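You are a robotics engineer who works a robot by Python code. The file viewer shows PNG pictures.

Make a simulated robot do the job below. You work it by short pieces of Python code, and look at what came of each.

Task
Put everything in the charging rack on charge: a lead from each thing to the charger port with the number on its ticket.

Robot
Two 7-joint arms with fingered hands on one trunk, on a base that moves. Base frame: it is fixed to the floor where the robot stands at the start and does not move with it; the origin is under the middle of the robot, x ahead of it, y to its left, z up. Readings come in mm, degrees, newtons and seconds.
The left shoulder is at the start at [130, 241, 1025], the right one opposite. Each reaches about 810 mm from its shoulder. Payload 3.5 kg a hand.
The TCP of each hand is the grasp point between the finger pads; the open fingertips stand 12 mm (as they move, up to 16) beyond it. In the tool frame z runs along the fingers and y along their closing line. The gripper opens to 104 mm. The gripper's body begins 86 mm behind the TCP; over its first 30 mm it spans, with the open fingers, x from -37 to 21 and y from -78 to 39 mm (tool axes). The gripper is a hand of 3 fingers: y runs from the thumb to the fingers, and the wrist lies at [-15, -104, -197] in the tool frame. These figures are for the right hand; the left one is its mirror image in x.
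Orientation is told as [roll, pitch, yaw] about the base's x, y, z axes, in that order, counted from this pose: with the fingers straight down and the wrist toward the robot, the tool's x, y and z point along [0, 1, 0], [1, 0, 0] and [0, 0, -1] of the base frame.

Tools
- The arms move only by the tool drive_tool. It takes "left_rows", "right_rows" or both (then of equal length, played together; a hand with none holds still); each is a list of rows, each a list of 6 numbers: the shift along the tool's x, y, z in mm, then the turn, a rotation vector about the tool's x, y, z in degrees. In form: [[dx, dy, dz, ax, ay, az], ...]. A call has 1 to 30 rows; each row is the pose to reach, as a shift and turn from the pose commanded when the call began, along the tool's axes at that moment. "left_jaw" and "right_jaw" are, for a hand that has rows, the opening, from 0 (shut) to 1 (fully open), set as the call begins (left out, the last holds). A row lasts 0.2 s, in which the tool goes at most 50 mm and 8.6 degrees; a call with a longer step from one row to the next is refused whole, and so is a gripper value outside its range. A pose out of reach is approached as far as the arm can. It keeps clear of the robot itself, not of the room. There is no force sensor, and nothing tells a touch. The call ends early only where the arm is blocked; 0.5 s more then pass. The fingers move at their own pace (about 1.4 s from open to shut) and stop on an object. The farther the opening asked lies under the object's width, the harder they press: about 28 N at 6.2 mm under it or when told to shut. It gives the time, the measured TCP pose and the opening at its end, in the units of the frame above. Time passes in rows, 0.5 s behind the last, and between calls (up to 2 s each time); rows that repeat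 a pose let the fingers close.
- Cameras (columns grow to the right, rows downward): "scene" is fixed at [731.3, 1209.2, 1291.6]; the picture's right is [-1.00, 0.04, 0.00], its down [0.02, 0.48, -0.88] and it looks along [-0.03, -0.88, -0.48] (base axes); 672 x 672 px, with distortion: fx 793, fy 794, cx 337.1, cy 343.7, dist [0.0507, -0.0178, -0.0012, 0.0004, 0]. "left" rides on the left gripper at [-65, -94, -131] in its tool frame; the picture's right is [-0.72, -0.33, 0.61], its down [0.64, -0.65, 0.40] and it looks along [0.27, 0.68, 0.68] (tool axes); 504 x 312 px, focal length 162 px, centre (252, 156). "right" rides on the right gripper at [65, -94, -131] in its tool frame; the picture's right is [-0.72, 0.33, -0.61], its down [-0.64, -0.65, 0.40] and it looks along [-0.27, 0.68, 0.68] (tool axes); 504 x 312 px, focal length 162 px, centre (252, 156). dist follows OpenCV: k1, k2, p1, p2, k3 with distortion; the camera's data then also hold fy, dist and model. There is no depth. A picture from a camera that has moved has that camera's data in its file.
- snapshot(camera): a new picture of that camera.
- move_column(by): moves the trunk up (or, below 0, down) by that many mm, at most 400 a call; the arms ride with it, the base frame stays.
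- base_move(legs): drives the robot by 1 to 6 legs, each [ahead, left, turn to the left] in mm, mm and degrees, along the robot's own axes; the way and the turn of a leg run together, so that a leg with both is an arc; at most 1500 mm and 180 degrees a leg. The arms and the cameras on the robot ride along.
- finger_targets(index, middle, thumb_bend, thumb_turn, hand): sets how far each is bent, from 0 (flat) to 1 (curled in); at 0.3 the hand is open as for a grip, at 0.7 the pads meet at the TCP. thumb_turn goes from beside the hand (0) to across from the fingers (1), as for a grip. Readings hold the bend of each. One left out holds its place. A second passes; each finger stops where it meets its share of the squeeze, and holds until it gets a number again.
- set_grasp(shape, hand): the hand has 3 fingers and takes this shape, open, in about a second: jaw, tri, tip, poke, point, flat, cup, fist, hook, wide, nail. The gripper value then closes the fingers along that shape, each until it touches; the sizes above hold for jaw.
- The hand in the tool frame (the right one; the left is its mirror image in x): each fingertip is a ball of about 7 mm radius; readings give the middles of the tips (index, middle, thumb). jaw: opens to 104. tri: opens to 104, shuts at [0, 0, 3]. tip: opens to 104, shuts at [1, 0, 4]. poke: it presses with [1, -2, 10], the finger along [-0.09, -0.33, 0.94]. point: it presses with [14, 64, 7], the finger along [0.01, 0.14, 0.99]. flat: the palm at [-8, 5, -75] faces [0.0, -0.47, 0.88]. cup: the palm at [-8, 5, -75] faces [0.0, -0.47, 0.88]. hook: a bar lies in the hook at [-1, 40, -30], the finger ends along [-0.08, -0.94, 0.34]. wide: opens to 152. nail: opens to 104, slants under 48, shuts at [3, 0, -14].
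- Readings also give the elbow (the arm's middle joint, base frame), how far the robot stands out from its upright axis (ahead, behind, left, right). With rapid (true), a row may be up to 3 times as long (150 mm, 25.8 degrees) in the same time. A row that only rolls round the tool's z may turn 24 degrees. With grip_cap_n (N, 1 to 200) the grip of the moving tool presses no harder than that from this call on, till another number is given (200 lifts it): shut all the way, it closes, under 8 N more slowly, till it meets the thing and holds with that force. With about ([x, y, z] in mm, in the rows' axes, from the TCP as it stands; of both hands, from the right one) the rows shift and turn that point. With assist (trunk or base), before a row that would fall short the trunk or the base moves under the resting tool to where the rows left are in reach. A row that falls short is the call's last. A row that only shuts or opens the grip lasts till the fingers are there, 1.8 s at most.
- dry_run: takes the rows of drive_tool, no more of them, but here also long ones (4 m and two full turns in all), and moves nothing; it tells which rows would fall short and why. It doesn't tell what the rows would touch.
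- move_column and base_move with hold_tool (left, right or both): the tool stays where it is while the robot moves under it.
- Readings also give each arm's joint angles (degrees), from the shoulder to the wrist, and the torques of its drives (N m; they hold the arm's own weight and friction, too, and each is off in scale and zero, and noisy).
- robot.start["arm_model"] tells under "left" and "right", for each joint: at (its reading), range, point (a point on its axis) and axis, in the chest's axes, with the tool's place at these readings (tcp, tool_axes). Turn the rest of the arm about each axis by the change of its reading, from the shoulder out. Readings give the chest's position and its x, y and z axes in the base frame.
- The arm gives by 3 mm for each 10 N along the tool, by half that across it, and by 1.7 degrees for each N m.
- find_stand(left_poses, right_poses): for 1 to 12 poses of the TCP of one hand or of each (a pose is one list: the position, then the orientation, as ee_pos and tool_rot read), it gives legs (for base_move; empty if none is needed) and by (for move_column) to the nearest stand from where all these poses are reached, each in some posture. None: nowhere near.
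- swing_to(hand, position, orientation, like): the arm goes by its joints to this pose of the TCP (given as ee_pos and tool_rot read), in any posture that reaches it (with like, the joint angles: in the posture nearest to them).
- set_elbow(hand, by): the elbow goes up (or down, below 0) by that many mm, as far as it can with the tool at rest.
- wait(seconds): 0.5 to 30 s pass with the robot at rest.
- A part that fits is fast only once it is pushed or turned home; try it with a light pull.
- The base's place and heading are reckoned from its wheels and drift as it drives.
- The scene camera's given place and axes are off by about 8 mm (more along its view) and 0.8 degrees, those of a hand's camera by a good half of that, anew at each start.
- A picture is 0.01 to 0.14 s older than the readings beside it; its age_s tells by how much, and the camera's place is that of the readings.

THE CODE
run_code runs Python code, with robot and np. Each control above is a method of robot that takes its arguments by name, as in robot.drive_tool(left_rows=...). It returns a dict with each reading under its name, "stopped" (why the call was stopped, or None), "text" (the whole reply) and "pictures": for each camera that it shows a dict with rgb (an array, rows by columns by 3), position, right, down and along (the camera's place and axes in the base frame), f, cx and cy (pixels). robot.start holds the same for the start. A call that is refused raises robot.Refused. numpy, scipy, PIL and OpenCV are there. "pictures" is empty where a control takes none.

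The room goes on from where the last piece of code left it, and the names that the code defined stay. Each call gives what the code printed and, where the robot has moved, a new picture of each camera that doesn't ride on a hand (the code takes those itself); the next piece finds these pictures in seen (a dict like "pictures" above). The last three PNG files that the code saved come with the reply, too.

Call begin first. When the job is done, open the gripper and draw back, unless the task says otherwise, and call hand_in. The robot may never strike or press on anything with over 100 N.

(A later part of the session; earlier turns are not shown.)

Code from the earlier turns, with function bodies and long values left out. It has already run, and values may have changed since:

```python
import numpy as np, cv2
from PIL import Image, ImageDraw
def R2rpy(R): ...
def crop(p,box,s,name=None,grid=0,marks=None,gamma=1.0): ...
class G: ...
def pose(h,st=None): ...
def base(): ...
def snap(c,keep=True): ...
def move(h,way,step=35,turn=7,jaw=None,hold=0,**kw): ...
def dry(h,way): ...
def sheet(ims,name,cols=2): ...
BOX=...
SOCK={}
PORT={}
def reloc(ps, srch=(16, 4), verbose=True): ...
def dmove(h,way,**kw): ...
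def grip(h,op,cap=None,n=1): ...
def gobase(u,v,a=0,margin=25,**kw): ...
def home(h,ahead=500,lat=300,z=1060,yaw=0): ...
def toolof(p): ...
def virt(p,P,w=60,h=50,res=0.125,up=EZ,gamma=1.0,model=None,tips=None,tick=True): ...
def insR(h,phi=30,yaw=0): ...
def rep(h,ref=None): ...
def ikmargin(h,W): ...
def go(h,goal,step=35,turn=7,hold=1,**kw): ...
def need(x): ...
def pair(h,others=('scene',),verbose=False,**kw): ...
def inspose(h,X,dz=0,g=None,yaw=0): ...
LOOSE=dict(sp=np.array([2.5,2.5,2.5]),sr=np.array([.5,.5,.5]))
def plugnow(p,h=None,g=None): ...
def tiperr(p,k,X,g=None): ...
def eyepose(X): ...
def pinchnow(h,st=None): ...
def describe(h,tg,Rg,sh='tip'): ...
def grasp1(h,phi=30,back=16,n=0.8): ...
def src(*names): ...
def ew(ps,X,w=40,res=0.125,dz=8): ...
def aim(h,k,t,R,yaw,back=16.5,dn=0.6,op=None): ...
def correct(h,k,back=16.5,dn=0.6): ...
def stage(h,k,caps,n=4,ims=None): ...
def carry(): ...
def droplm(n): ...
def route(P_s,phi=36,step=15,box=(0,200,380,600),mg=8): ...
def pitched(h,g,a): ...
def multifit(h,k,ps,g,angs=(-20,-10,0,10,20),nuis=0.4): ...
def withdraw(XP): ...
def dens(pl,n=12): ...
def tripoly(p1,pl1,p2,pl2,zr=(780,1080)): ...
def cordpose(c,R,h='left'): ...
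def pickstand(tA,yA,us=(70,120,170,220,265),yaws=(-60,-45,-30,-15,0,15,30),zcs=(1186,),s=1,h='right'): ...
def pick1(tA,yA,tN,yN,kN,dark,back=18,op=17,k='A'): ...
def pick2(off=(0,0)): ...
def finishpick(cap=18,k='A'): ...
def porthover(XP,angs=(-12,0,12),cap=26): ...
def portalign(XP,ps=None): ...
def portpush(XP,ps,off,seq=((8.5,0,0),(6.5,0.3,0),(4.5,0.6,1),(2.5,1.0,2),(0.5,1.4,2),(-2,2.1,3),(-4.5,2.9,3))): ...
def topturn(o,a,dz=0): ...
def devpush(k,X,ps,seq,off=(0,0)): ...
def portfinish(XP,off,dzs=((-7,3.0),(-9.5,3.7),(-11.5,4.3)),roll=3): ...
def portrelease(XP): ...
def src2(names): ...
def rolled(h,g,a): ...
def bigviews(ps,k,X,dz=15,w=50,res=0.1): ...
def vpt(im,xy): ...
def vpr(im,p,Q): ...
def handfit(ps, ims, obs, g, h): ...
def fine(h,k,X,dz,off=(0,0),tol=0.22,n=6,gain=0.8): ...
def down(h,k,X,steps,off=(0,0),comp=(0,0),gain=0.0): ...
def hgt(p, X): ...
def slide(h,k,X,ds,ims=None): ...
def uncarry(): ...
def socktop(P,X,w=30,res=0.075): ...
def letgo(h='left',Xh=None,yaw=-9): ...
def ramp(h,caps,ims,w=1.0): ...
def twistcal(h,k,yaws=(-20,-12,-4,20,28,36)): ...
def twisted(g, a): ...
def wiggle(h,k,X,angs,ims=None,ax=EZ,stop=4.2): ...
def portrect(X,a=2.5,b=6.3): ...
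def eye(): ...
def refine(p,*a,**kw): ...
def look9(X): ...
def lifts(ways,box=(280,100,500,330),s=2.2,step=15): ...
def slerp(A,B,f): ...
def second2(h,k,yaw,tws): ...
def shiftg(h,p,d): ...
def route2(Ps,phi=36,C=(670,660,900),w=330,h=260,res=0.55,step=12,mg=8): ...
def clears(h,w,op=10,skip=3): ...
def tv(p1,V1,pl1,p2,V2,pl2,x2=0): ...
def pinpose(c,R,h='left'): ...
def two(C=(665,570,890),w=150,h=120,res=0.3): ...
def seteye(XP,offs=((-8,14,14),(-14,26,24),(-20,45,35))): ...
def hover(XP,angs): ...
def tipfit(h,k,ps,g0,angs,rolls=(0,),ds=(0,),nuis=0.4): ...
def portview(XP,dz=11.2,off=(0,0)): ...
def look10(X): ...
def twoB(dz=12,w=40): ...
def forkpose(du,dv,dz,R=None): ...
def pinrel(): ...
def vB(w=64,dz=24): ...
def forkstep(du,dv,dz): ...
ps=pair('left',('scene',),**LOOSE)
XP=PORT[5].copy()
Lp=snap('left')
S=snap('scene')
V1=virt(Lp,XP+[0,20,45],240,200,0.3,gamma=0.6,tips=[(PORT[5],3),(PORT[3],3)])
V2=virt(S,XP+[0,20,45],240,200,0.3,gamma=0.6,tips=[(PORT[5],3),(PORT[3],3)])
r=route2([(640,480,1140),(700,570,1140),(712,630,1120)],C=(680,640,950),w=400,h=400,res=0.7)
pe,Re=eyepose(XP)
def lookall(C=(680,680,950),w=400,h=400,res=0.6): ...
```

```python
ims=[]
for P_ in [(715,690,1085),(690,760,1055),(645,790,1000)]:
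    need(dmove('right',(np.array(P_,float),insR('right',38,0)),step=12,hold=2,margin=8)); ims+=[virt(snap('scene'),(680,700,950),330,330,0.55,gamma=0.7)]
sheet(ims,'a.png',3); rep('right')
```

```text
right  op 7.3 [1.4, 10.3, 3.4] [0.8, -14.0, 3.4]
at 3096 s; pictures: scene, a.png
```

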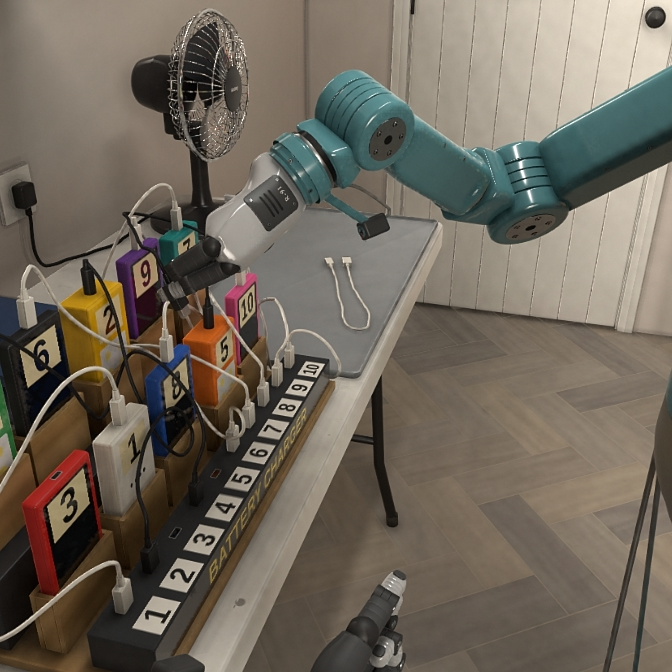

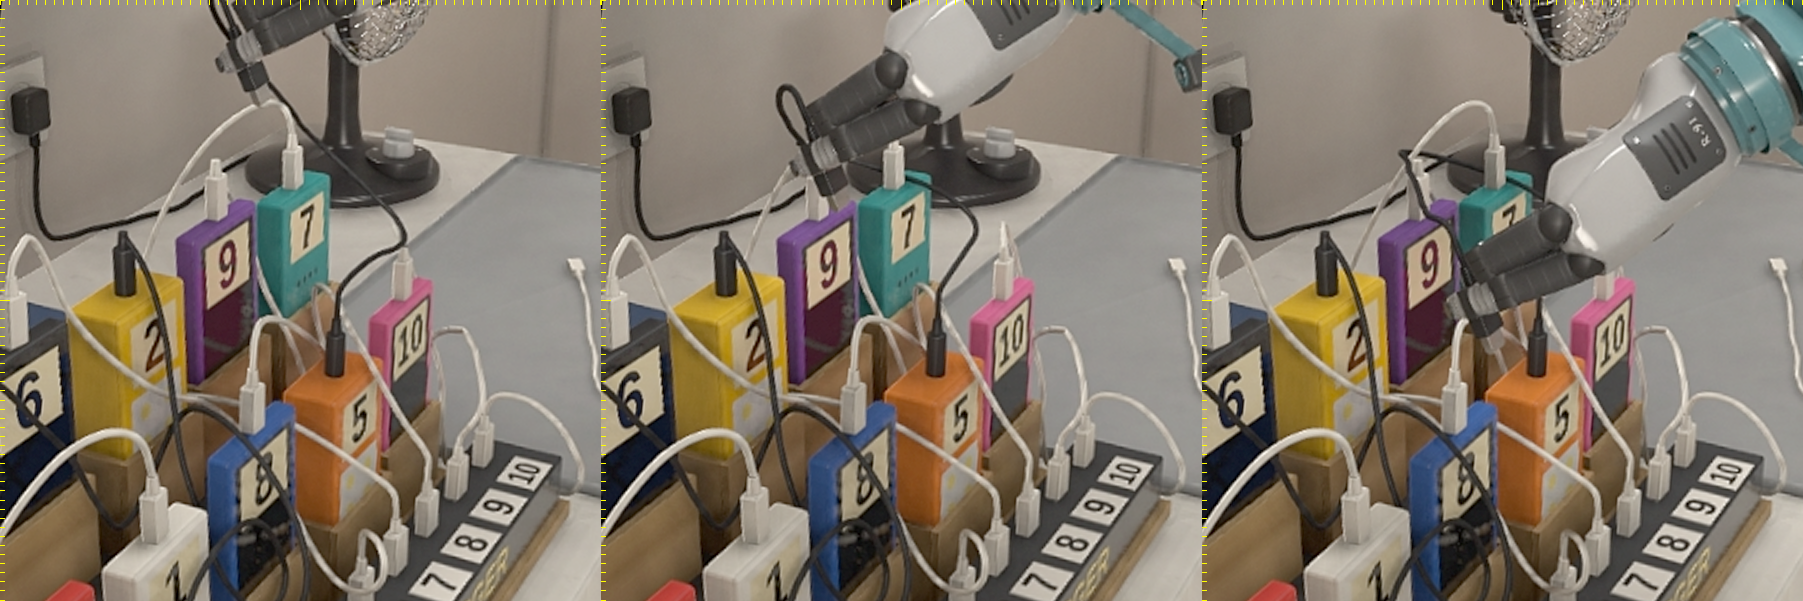

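```python
need(dmove('right',(np.array([590,790,930.]),insR('right',25,0)),step=12,hold=2,margin=8))
ps=pair('right',('scene','left'),**LOOSE); print([p.get('nlm') for p in ps])
g=multifit('right','A',ps[:2],G.g['right'],angs=(-30,-20,-10,0,10,20,30)); sheet([i.resize((400,400),Image.BICUBIC) for i in G.ims],'a.png',4)
print(R2rpy(inspose('right',XP,0)[1]).round(), clears('right',inspose('right',XP,0)))
```

```text
NOT CLEAR (1, 'port2', 0)
Traceback (most recent call last):
  File "code493", line 2, in <module>
    need(dmove('right',(np.array([590,790,930.]),insR('right',25,0)),step=12,hold=2,margin=8))
    ~~~~^^^^^^^^^^^^^^^^^^^^^^^^^^^^^^^^^^^^^^^^^^^^^^^^^^^^^^^^^^^^^^^^^^^^^^^^^^^^^^^^^^^^^^
RuntimeError: step failed
at 3096 s; pictures: scene
```

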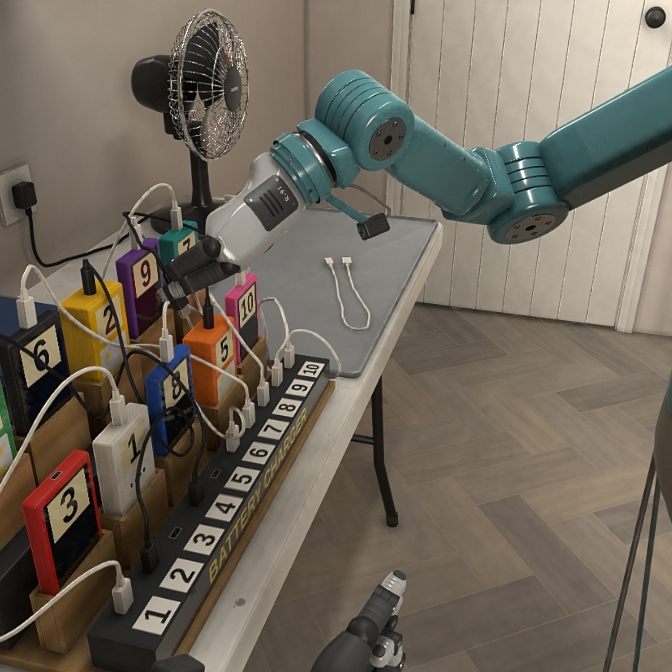

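```python
for n in (2,4,6): BOX['port%d'%n]=((612,PORT[n][1]-12,780),(630,PORT[n][1]+12,850))
BOX['cord2']=((635,765,825),(665,925,880)); BOX['cord4']=((610,805,850),(632,830,885))
need(dmove('right',(np.array([585,775,935.]),insR('right',25,0)),step=12,hold=2,margin=8))
ps=pair('right',('scene','left'),**LOOSE); print([p.get('nlm') for p in ps])
g=multifit('right','A',ps[:2],G.g['right'],angs=(-30,-20,-10,0,10,20,30)); sheet([i.resize((400,400),Image.BICUBIC) for i in G.ims],'a.png',4)
print(R2rpy(inspose('right',XP,0)[1]).round(), clears('right',inspose('right',XP,0)))
```

```text
[19, None, 6]
[21.3, 28.2, 26.9, 24.6, 21.4, 21.3, 21.7]
right pinch(back,w,n) [18.3  2.4  7.6] rot(tw,pitch,yaw) [ 5.6 18.7  4.6] tip [11.8 -2.2 28.8]
[-41.  -5.  95.] {'charger': (27, 3), 'port6': (6, 5), 'port4': (-4, 4), 'cord2': (18, 4), 'cord4': (-3, 4)}
at 3098 s; pictures: scene, a.png
```

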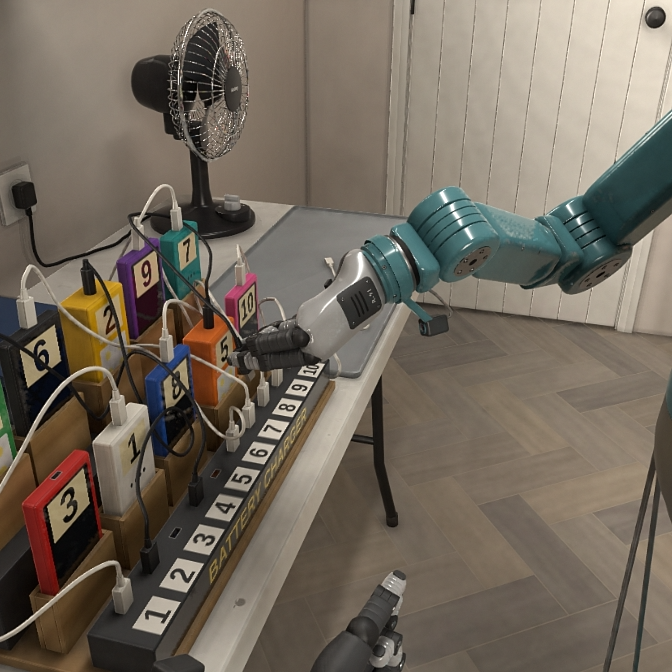

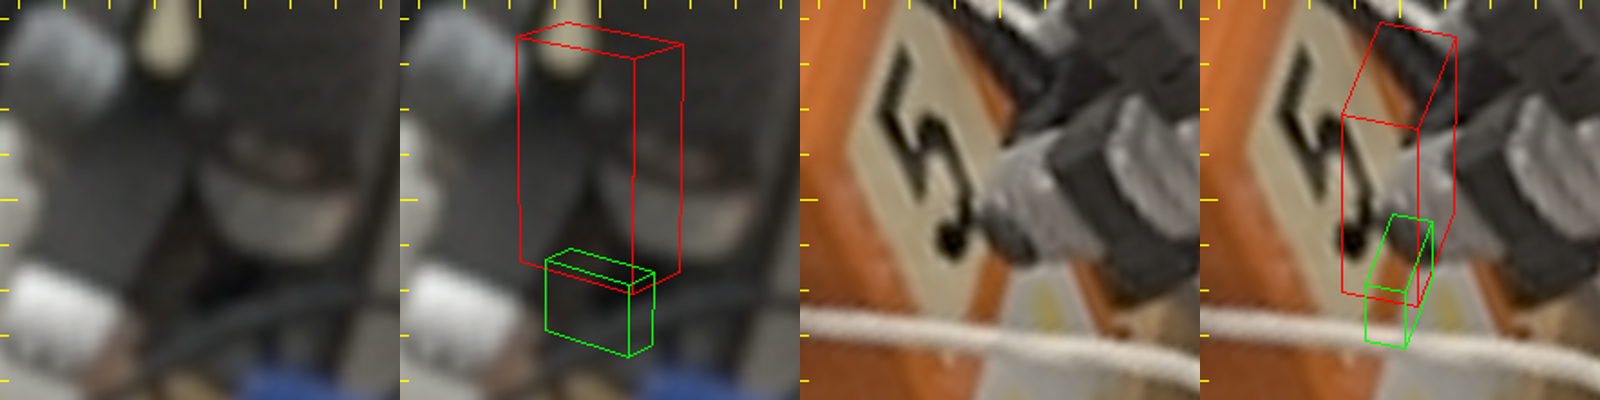

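```python
a,A=toolof(ps[0]); c=a+A@pinchnow('right')
sheet([virt(p,c,90,90,0.18,gamma=0.5) for p in ps],'a.png',3); rep('right')
sheet([virt(p,c+[40,-40,40],300,300,0.4,gamma=0.6) for p in ps[1:]],'b.png',3)
```

```text
right  op 7.3 [1.4, 10.3, 3.4] [0.8, -14.0, 3.4]
at 3098 s; pictures: a.png
```

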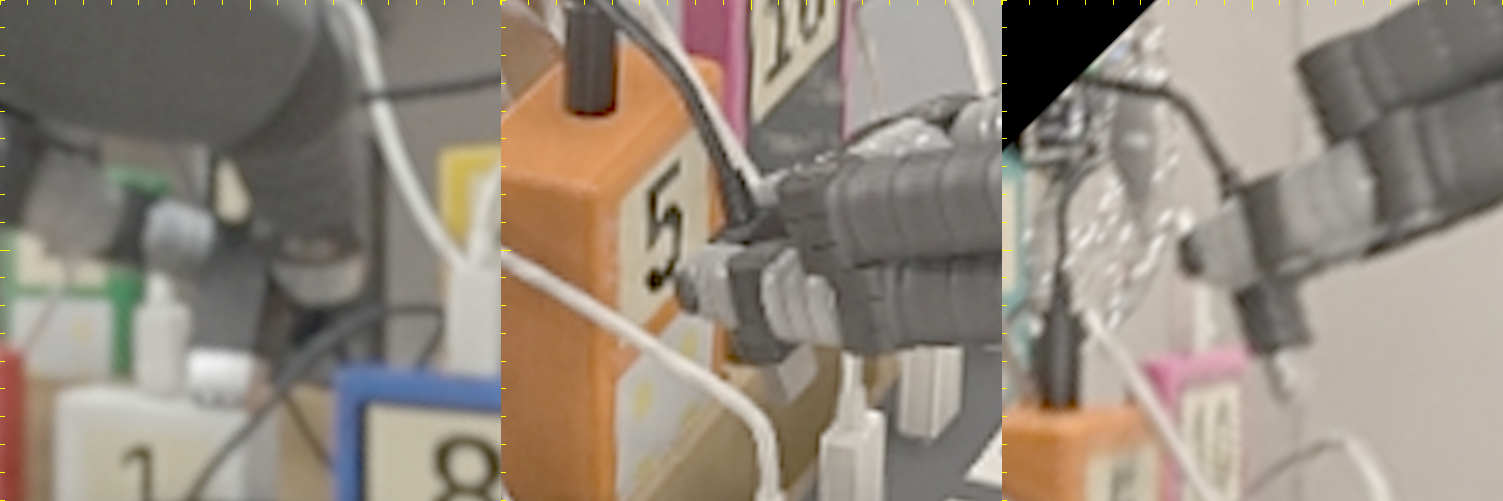

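```python
gA0=grasp1('right',30,18.5,2.0)
for sgn in (-28,28):
    describe('right',*pitched('right',gA0,sgn))
g=multifit('right','A',[ps[0],ps[2],ps[1]],gA0,angs=(-34,-28,-22,22,28,34),nuis=1.0); sheet([i.resize((400,400),Image.BICUBIC) for i in G.ims],'a.png',4)
print(R2rpy(inspose('right',XP,0)[1]).round(), clears('right',inspose('right',XP,0)), clears('right',inspose('right',XP,8)))
print(dry('right',[inspose('right',XP+[-20,0,0],100),inspose('right',XP,30),inspose('right',XP,0)]))
```

```text
right pinch(back,w,n) [18.5  0.   2. ] rot(tw,pitch,yaw) [ 0. 28.  0.] tip [12.6 -1.5 27.4]
right pinch(back,w,n) [18.5  0.   2. ] rot(tw,pitch,yaw) [  0. -28.   0.] tip [26.4 -1.5  7.2]
[34.0, 36.9, 40.3, 26.3, 31.1, 31.7]
right pinch(back,w,n) [18.9  0.6  0.5] rot(tw,pitch,yaw) [  1.4 -21.3  -2.9] tip [26.4  0.5  8.8]
[-81.   3.  91.] {'charger': (4, 3), 'port6': (15, 5), 'port4': (3, 4), 'cord2': (26, 4), 'cord4': (16, 4)} {'charger': (12, 3), 'port6': (15, 5), 'port4': (3, 4), 'cord2': (26, 4), 'cord4': (10, 4)}
every row is in reach
at 3098 s; pictures: scene, a.png
```

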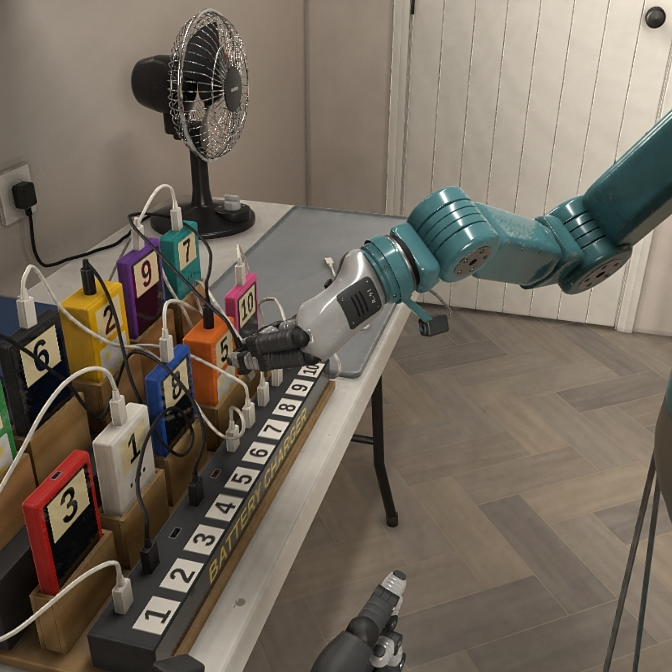

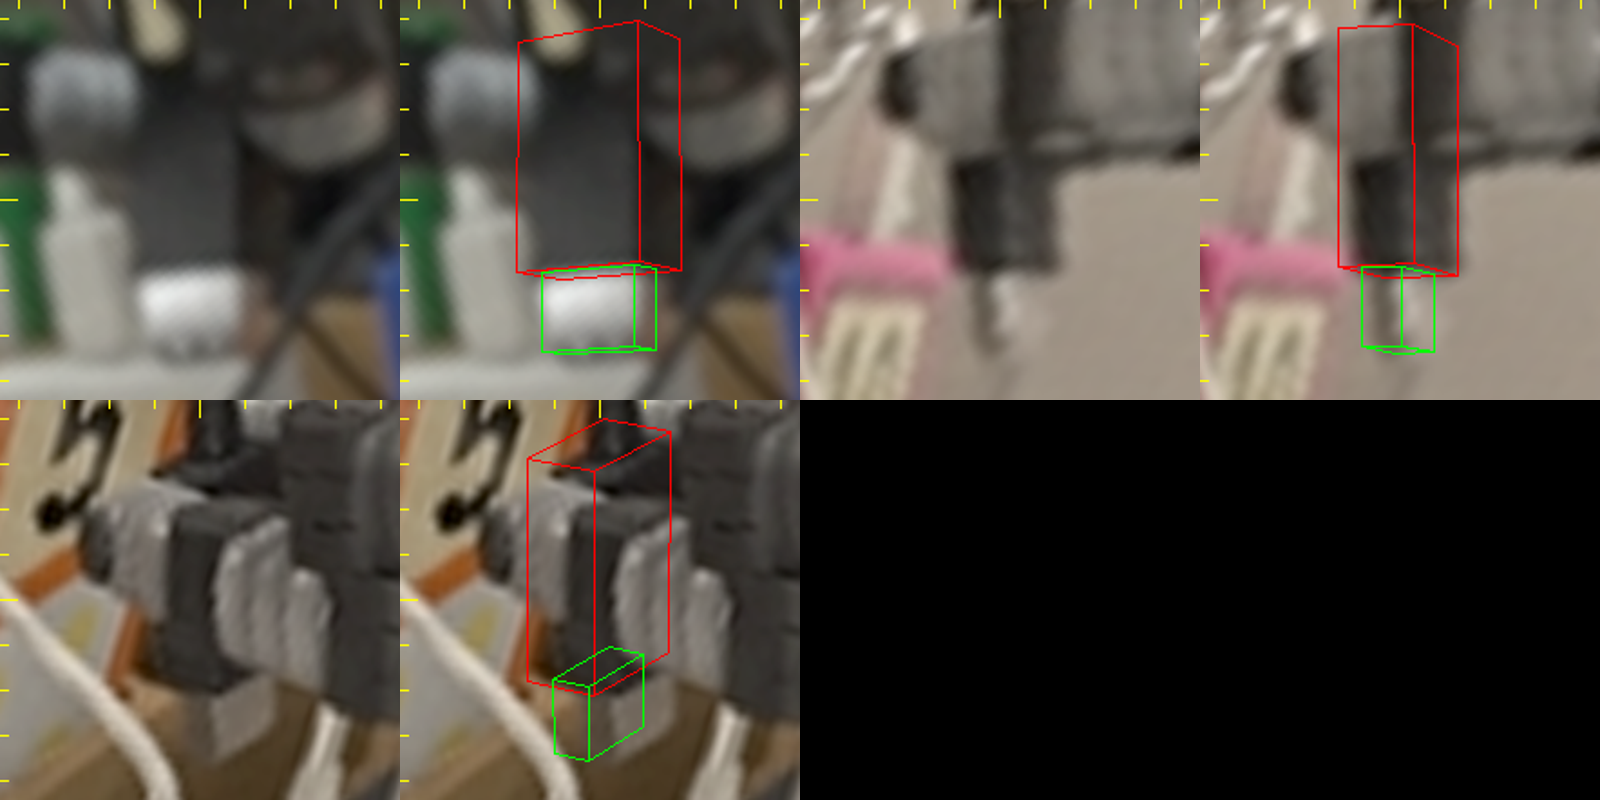

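```python
Lp=seteye(XP)
grip('right',0,cap=24,n=3); rep('right')
need(move('right',[inspose('right',XP+[-25,0,0],100),inspose('right',XP+[-8,2,0],65)],step=10,hold=2))
ps=pair('right',('left',),**LOOSE); t_,R_=plugnow(ps[0]); print([p.get('nlm') for p in ps])
sheet([virt(p,XP+[0,0,45],150,150,0.25,gamma=0.55,model=('A',t_,R_),tips=portrect(XP)) for p in ps],'a.png')
```

```text
left dx [ 2.04  0.96 -2.63  0.01 -0.02  0.29] lm 6/9 med 0.19
right  op 9.3 [0.8, 11.2, 4.2] [0.5, -13.6, 3.2]
[7, 5]
at 3105 s; pictures: scene, a.png
```

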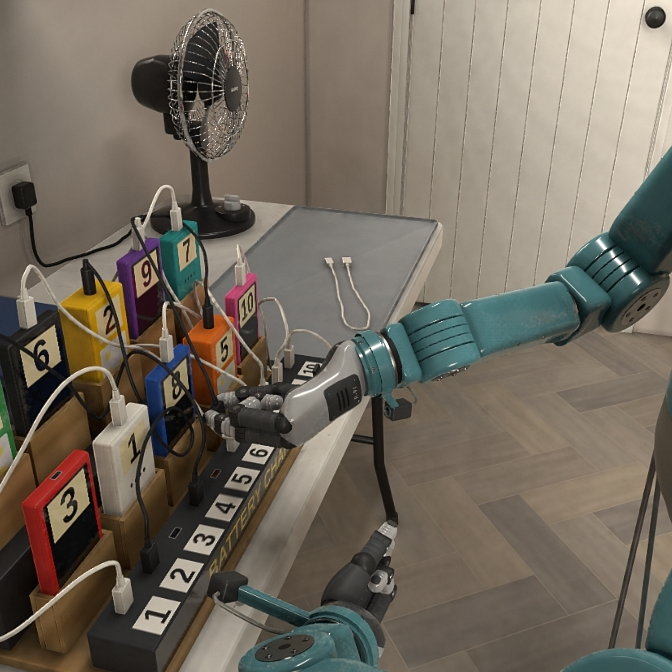

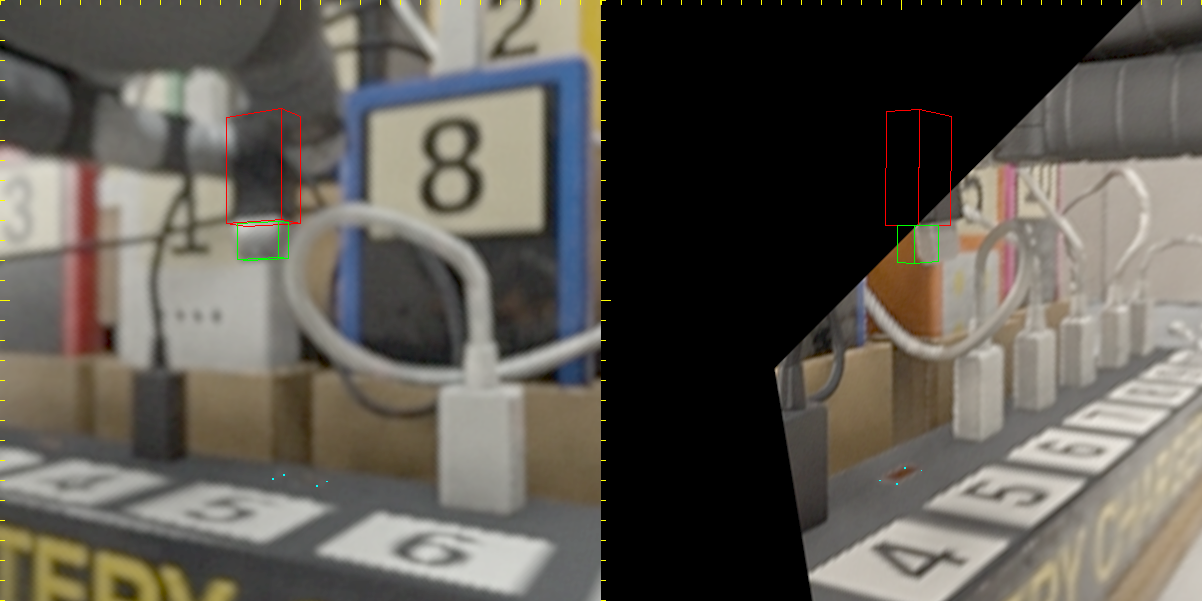

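```python
V1,V2=[virt(p,XP+[0,0,45],150,150,0.25,gamma=0.55) for p in ps]
print(tv(ps[0],V1,[(470,260),(410,222),(350,210),(305,235),(295,275),(330,340),(400,375),(470,378),(590,340)],ps[1],V2,[(978,320),(980,265),(990,238),(1008,225),(1025,245),(1018,290),(985,337),(940,355),(895,330),(870,290)],601))
```

```text
[[615.13 741.01 842.     7.14]
 [608.84 751.85 850.     1.9 ]
 [598.93 760.89 852.     3.48]
 [595.19 769.38 847.     0.45]
 [598.87 774.06 839.     6.3 ]
 [623.63 779.1  824.     0.8 ]
 [626.25 761.59 816.     1.58]
 [627.85 745.13 816.     1.27]
 [633.72 720.43 825.     3.44]]
at 3105 s; pictures: none, as the robot has not moved
```

```python
ims=[]
def vP(dz=25,w=90,res=0.2,model=True):
    ps=pair('right',('left',),**LOOSE); t_,R_=plugnow(ps[0]); print('err',*[x.round(1) for x in tiperr(ps[0],'A',XP)],[p.get('nlm') for p in ps]); G.ps=ps
    return [virt(p,XP+[0,0,dz],w,w,res,gamma=0.55,model=('A',t_,R_) if model else None,tips=portrect(XP)) for p in ps]
need(move('right',[inspose('right',XP+[-4,9,0],60),inspose('right',XP+[-1,9,0],42)],step=5,hold=2)); ims+=vP()
need(move('right',[inspose('right',XP+[0,9,0],22)],step=4,hold=2)); ims+=vP()
sheet(ims,'a.png'); rep('right')
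```

```text
err [ 0.2 12.4 31.7] [ 0.   0.3 -0.2] [10, 4]
err [ 1.  12.1 12.5] [ 0.   0.2 -0.2] [8, 3]
right  op 7.2 [0.9, 9.7, 3.3] [-0.2, -13.8, 2.7]
at 3110 s; pictures: scene, a.png
```

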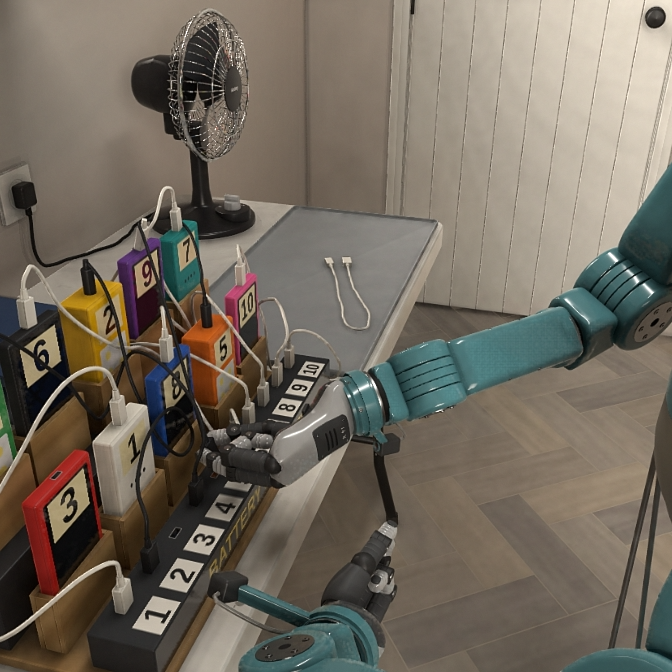

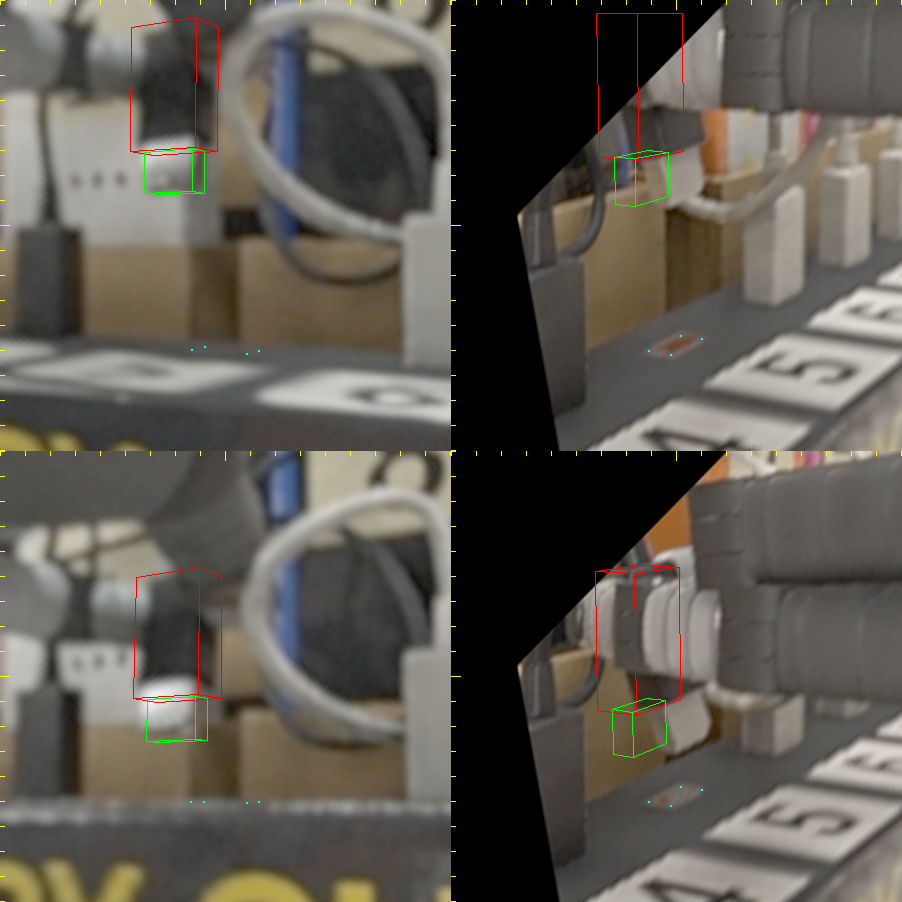

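```python
S=snap('scene'); crop(S,(100,170,320,520),4).save('a.png')
sheet(vP(25,70,0.12,False),'b.png')
```

```text
err [ 0.9 12.3 12.6] [ 0.   0.2 -0.2] [8, 3]
at 3110 s; pictures: a.png, b.png
```

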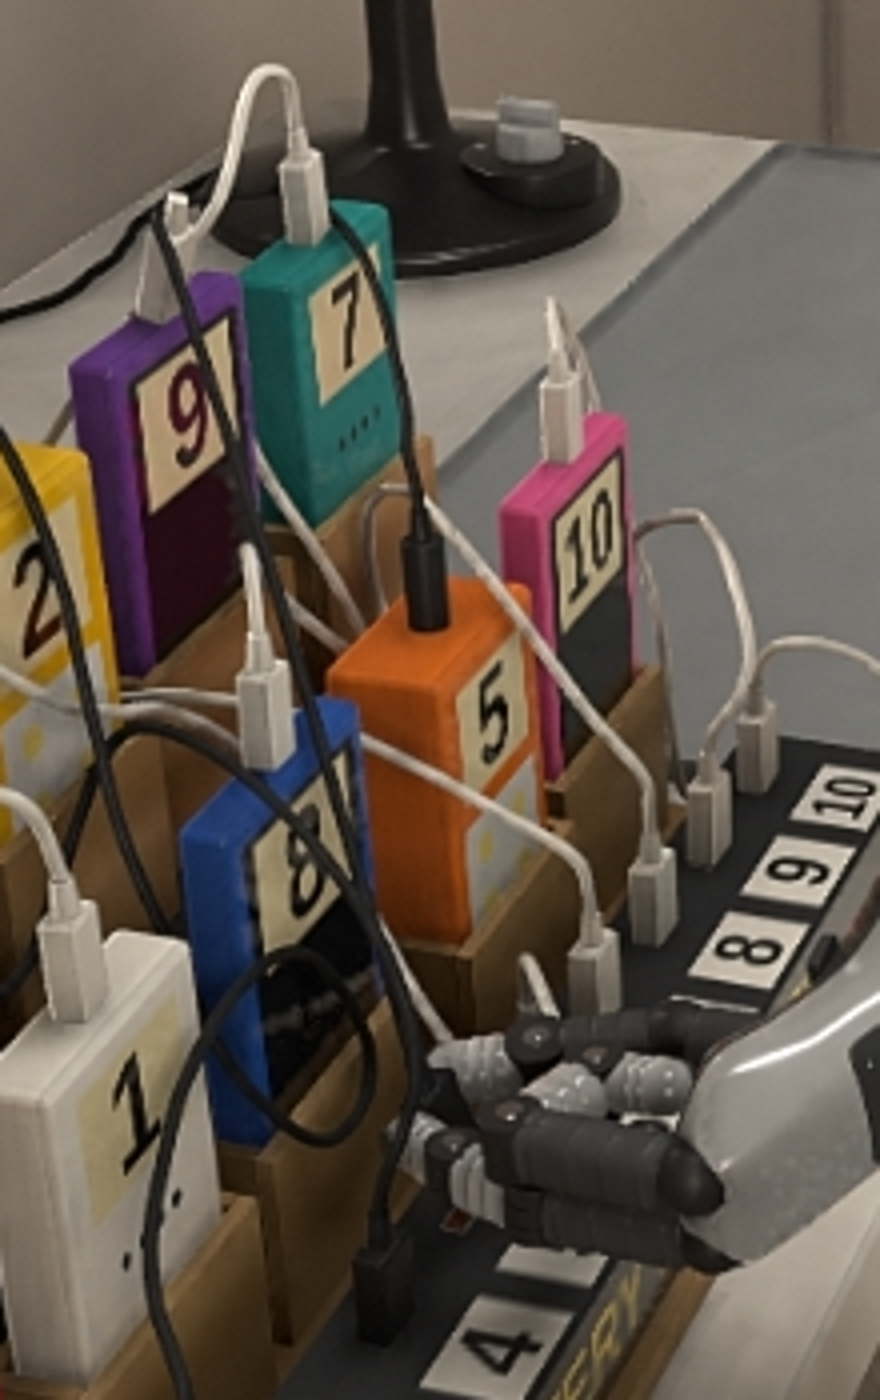

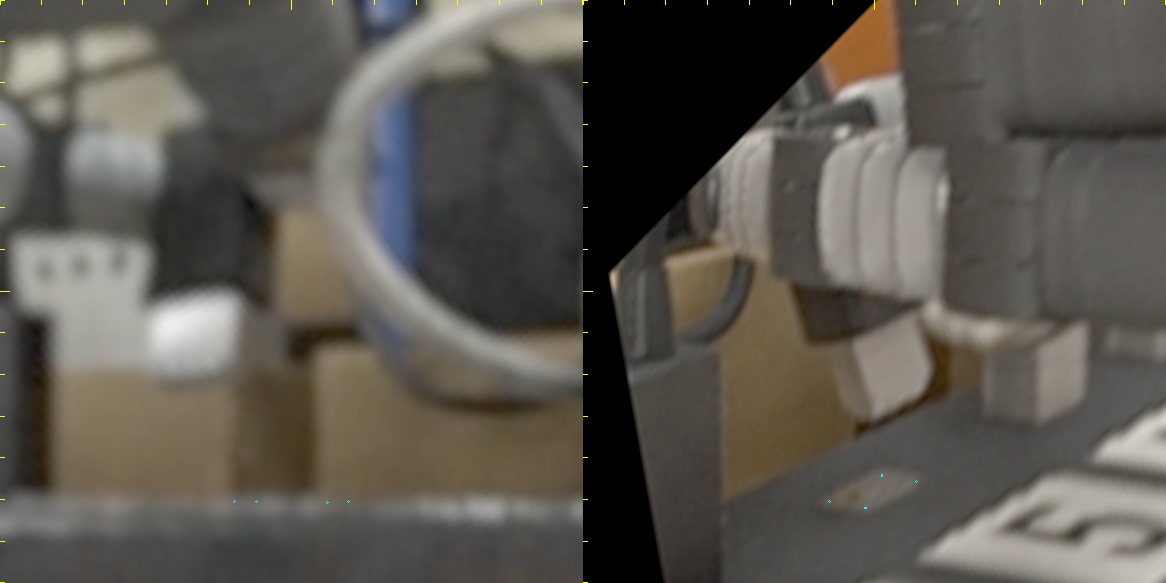

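```python
need(move('right',[inspose('right',XP+[-1,7,0],45),inspose('right',XP+[-8,0,0],75),inspose('right',XP+[-15,-5,0],120)],step=8,hold=2))
S=snap('scene'); crop(S,(100,170,320,450),4).save('a.png')
P=snap('right'); refine(P,**LOOSE); virt(P,(750,640,1000),260,200,0.3,gamma=0.6).save('b.png'); print(pose('right')[0].round())
```

```text
[602. 783. 926.]
at 3113 s; pictures: scene, a.png, b.png
```

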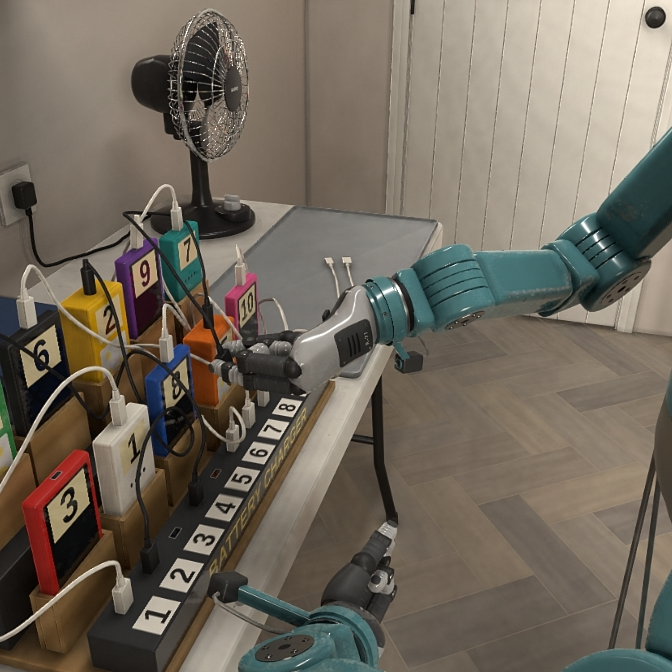

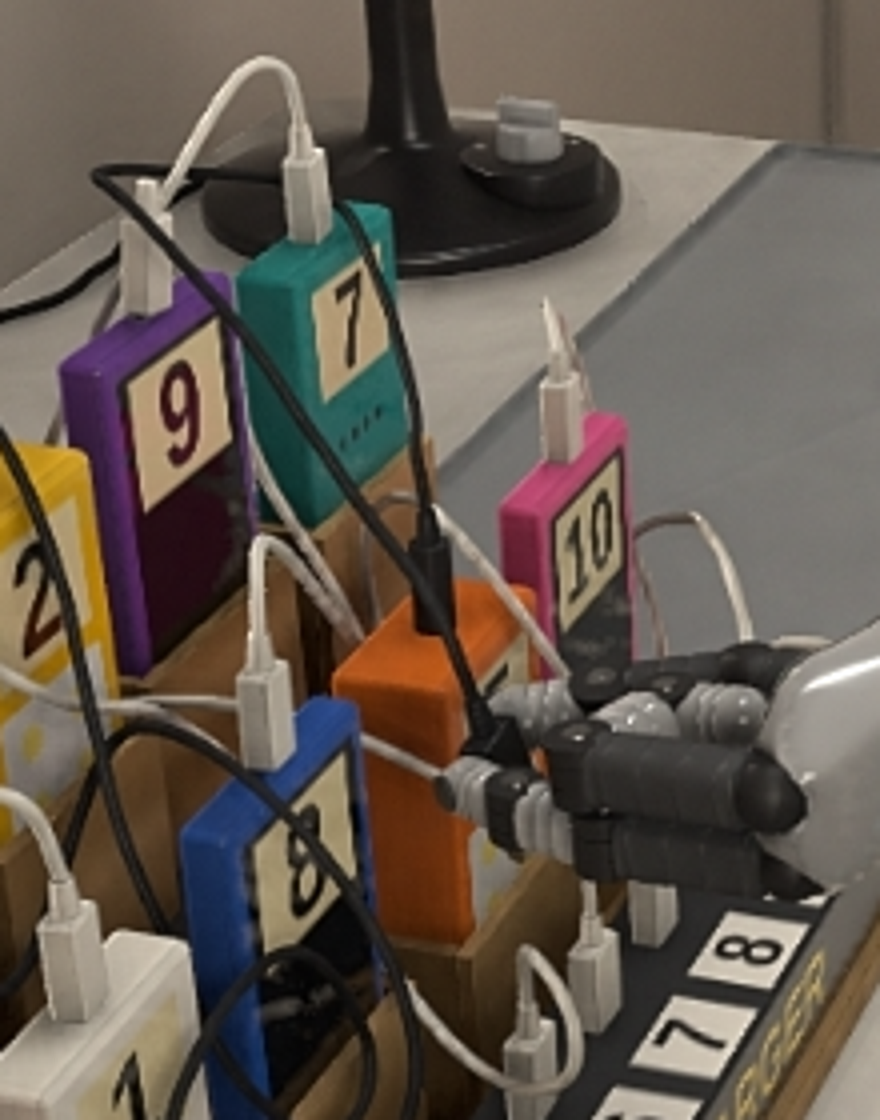

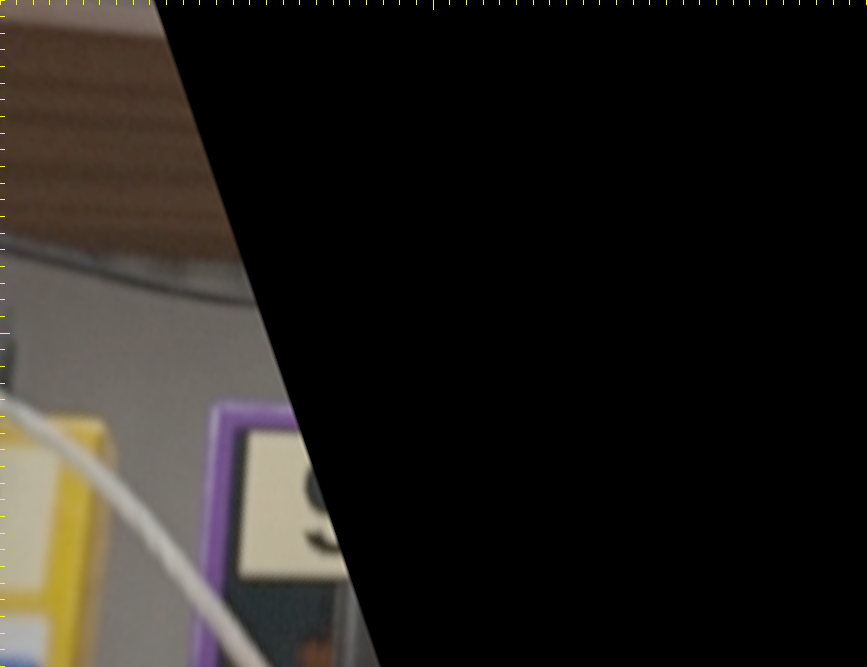

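```python
ways=[(np.array(P_,float),insR('right',ph,0)) for P_,ph in [((640,750,1050),15),((700,670,1160),20),((725,600,1240),20),((715,590,1300),15)]]
print(dry('right',ways)); ims=[]
for w in ways[:3]:
    need(dmove('right',w,step=14,hold=2,margin=8)); ims+=[crop(snap('scene'),(80,0,320,360),2.3)]
sheet(ims,'a.png',3); rep('right')
```

```text
every row is in reach
right  op 6.5 [2.3, 11.0, 5.6] [1.2, -13.8, 3.2]
at 3120 s; pictures: scene, a.png
```

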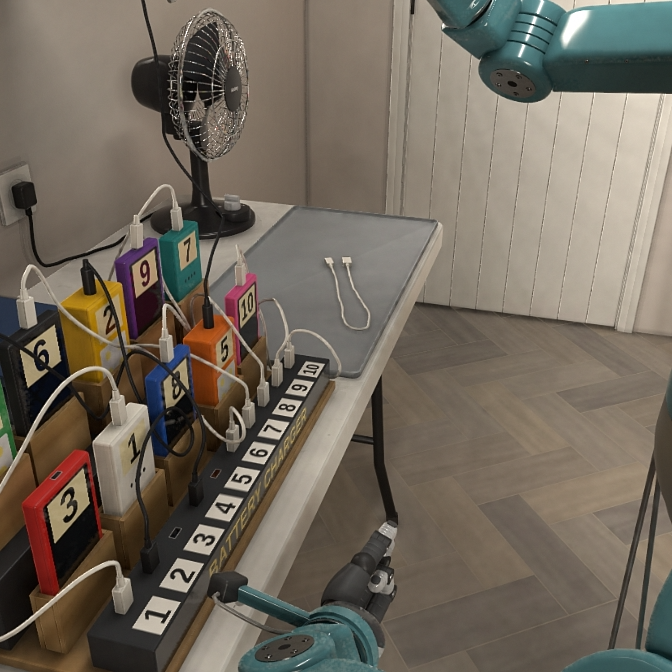

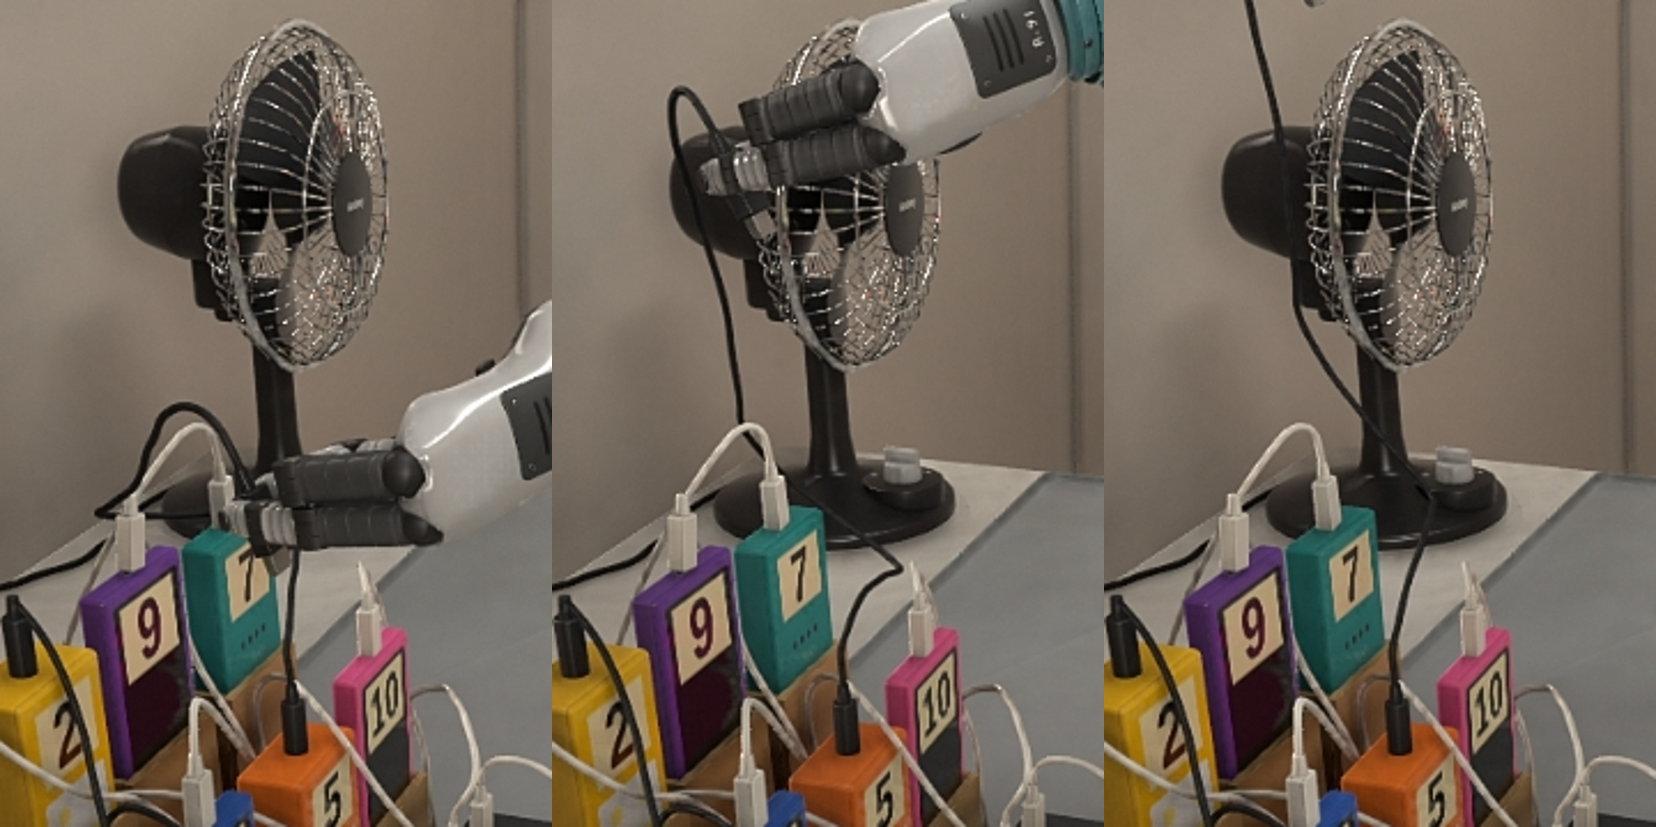

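```python
need(dmove('right',(np.array([610,620,1250.]),insR('right',15,0)),step=14,hold=2,margin=8))
S=snap('scene'); crop(S,(100,0,350,400),2.6).save('a.png')
print({k:BOX[k] for k in ('charger','front','back','table')})
virt(S,SOCK[9]+[0,0,8],50,50,0.08,gamma=0.7,tips=[(SOCK[9],1)]).save('b.png'); virt(S,SOCK[7]+[0,0,8],50,50,0.08,gamma=0.7,tips=[(SOCK[7],1)]).save('c.png')
```

```text
{'charger': ((574, 525, 740), (637, 1003, 790)), 'front': ((657, 530, 740), (695, 995, 903)), 'back': ((722, 525, 740), (790, 995, 977)), 'table': ((533, -165, 690), (1135, 1060, 741))}
at 3123 s; pictures: scene, a.png, b.png, c.png
```

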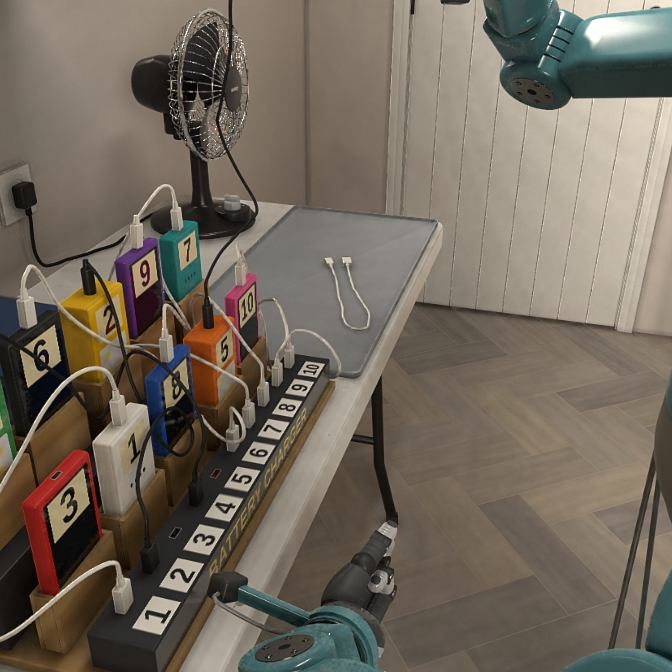

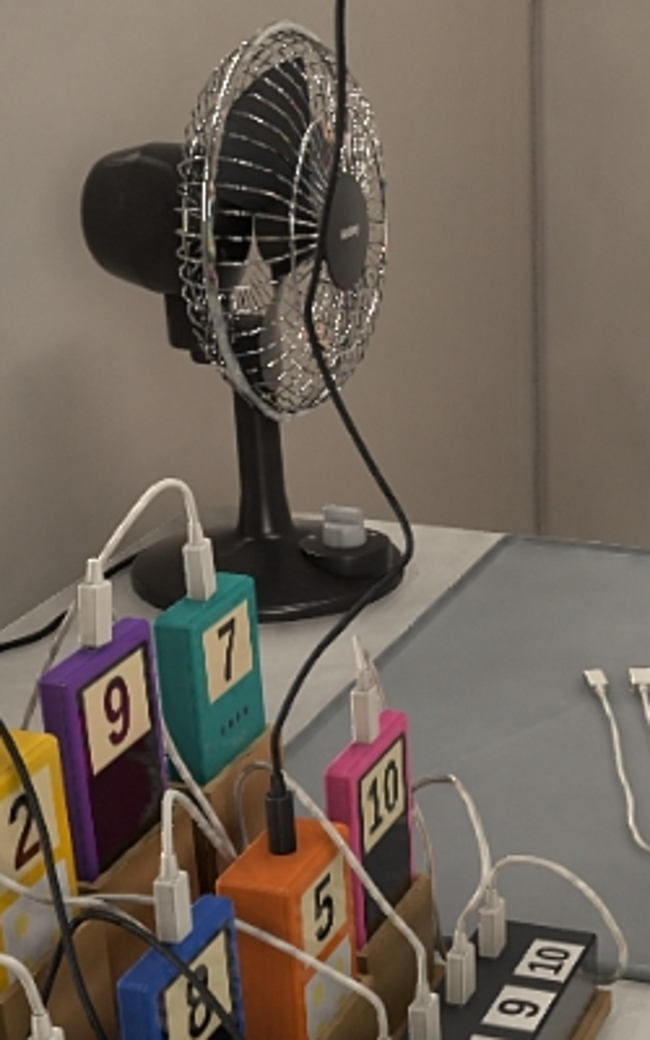

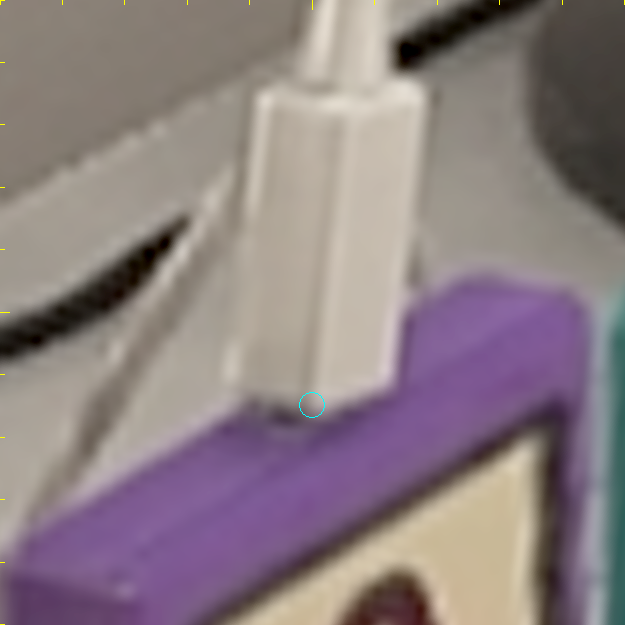

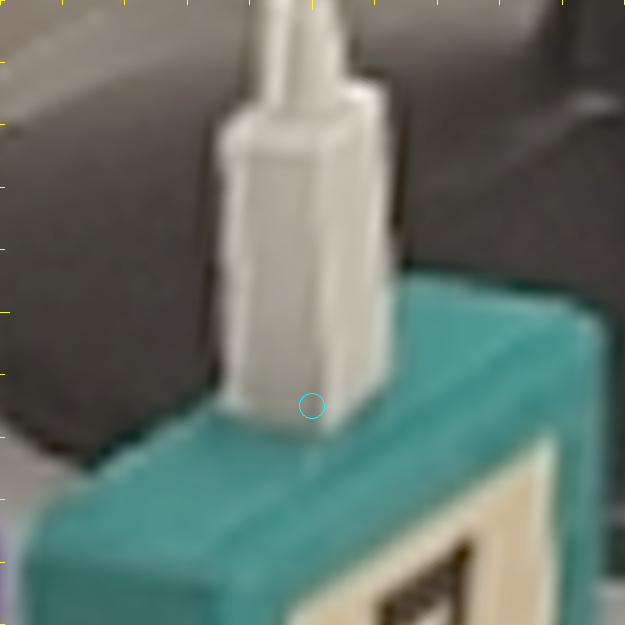

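```python
G.useeye=False; G.todo=['repress 9 dev','repress 7 dev','check 5 barrel']
pe,Re=eyepose(XP); need(dmove('left',(pe+[-70,260,60],Re),step=25,margin=8))
G.g['right']=pitched('right',G.g['right'],20); describe('right',*G.g['right'])
X3=SOCK[3].copy()
def rpose(c,phi): 
    R=insR('right',phi,0); return np.array(c,float)-R@pinchnow('right'),R
ways=[rpose((600,760,1200),15),rpose((620,900,1080),15),rpose((690,950,990),12),rpose((703,955,922),10),rpose((680,955,922),30)]
print(dry('right',ways), ikmargin('right',ways)); print([clears('right',w) for w in ways])
```

```text
right pinch(back,w,n) [18.8  0.4  0.5] rot(tw,pitch,yaw) [  1.9 -41.3  -2.7] tip [26.4  0.5 -0.4]
every row is in reach [25.   22.67  8.99  1.13  5.4 ]
[{}, {}, {'plug1': (16, 3)}, {'front': (9, 3), 'plug1': (-32, 4)}, {'front': (18, 3), 'plug1': (-17, 4)}]
at 3125 s; pictures: scene
```

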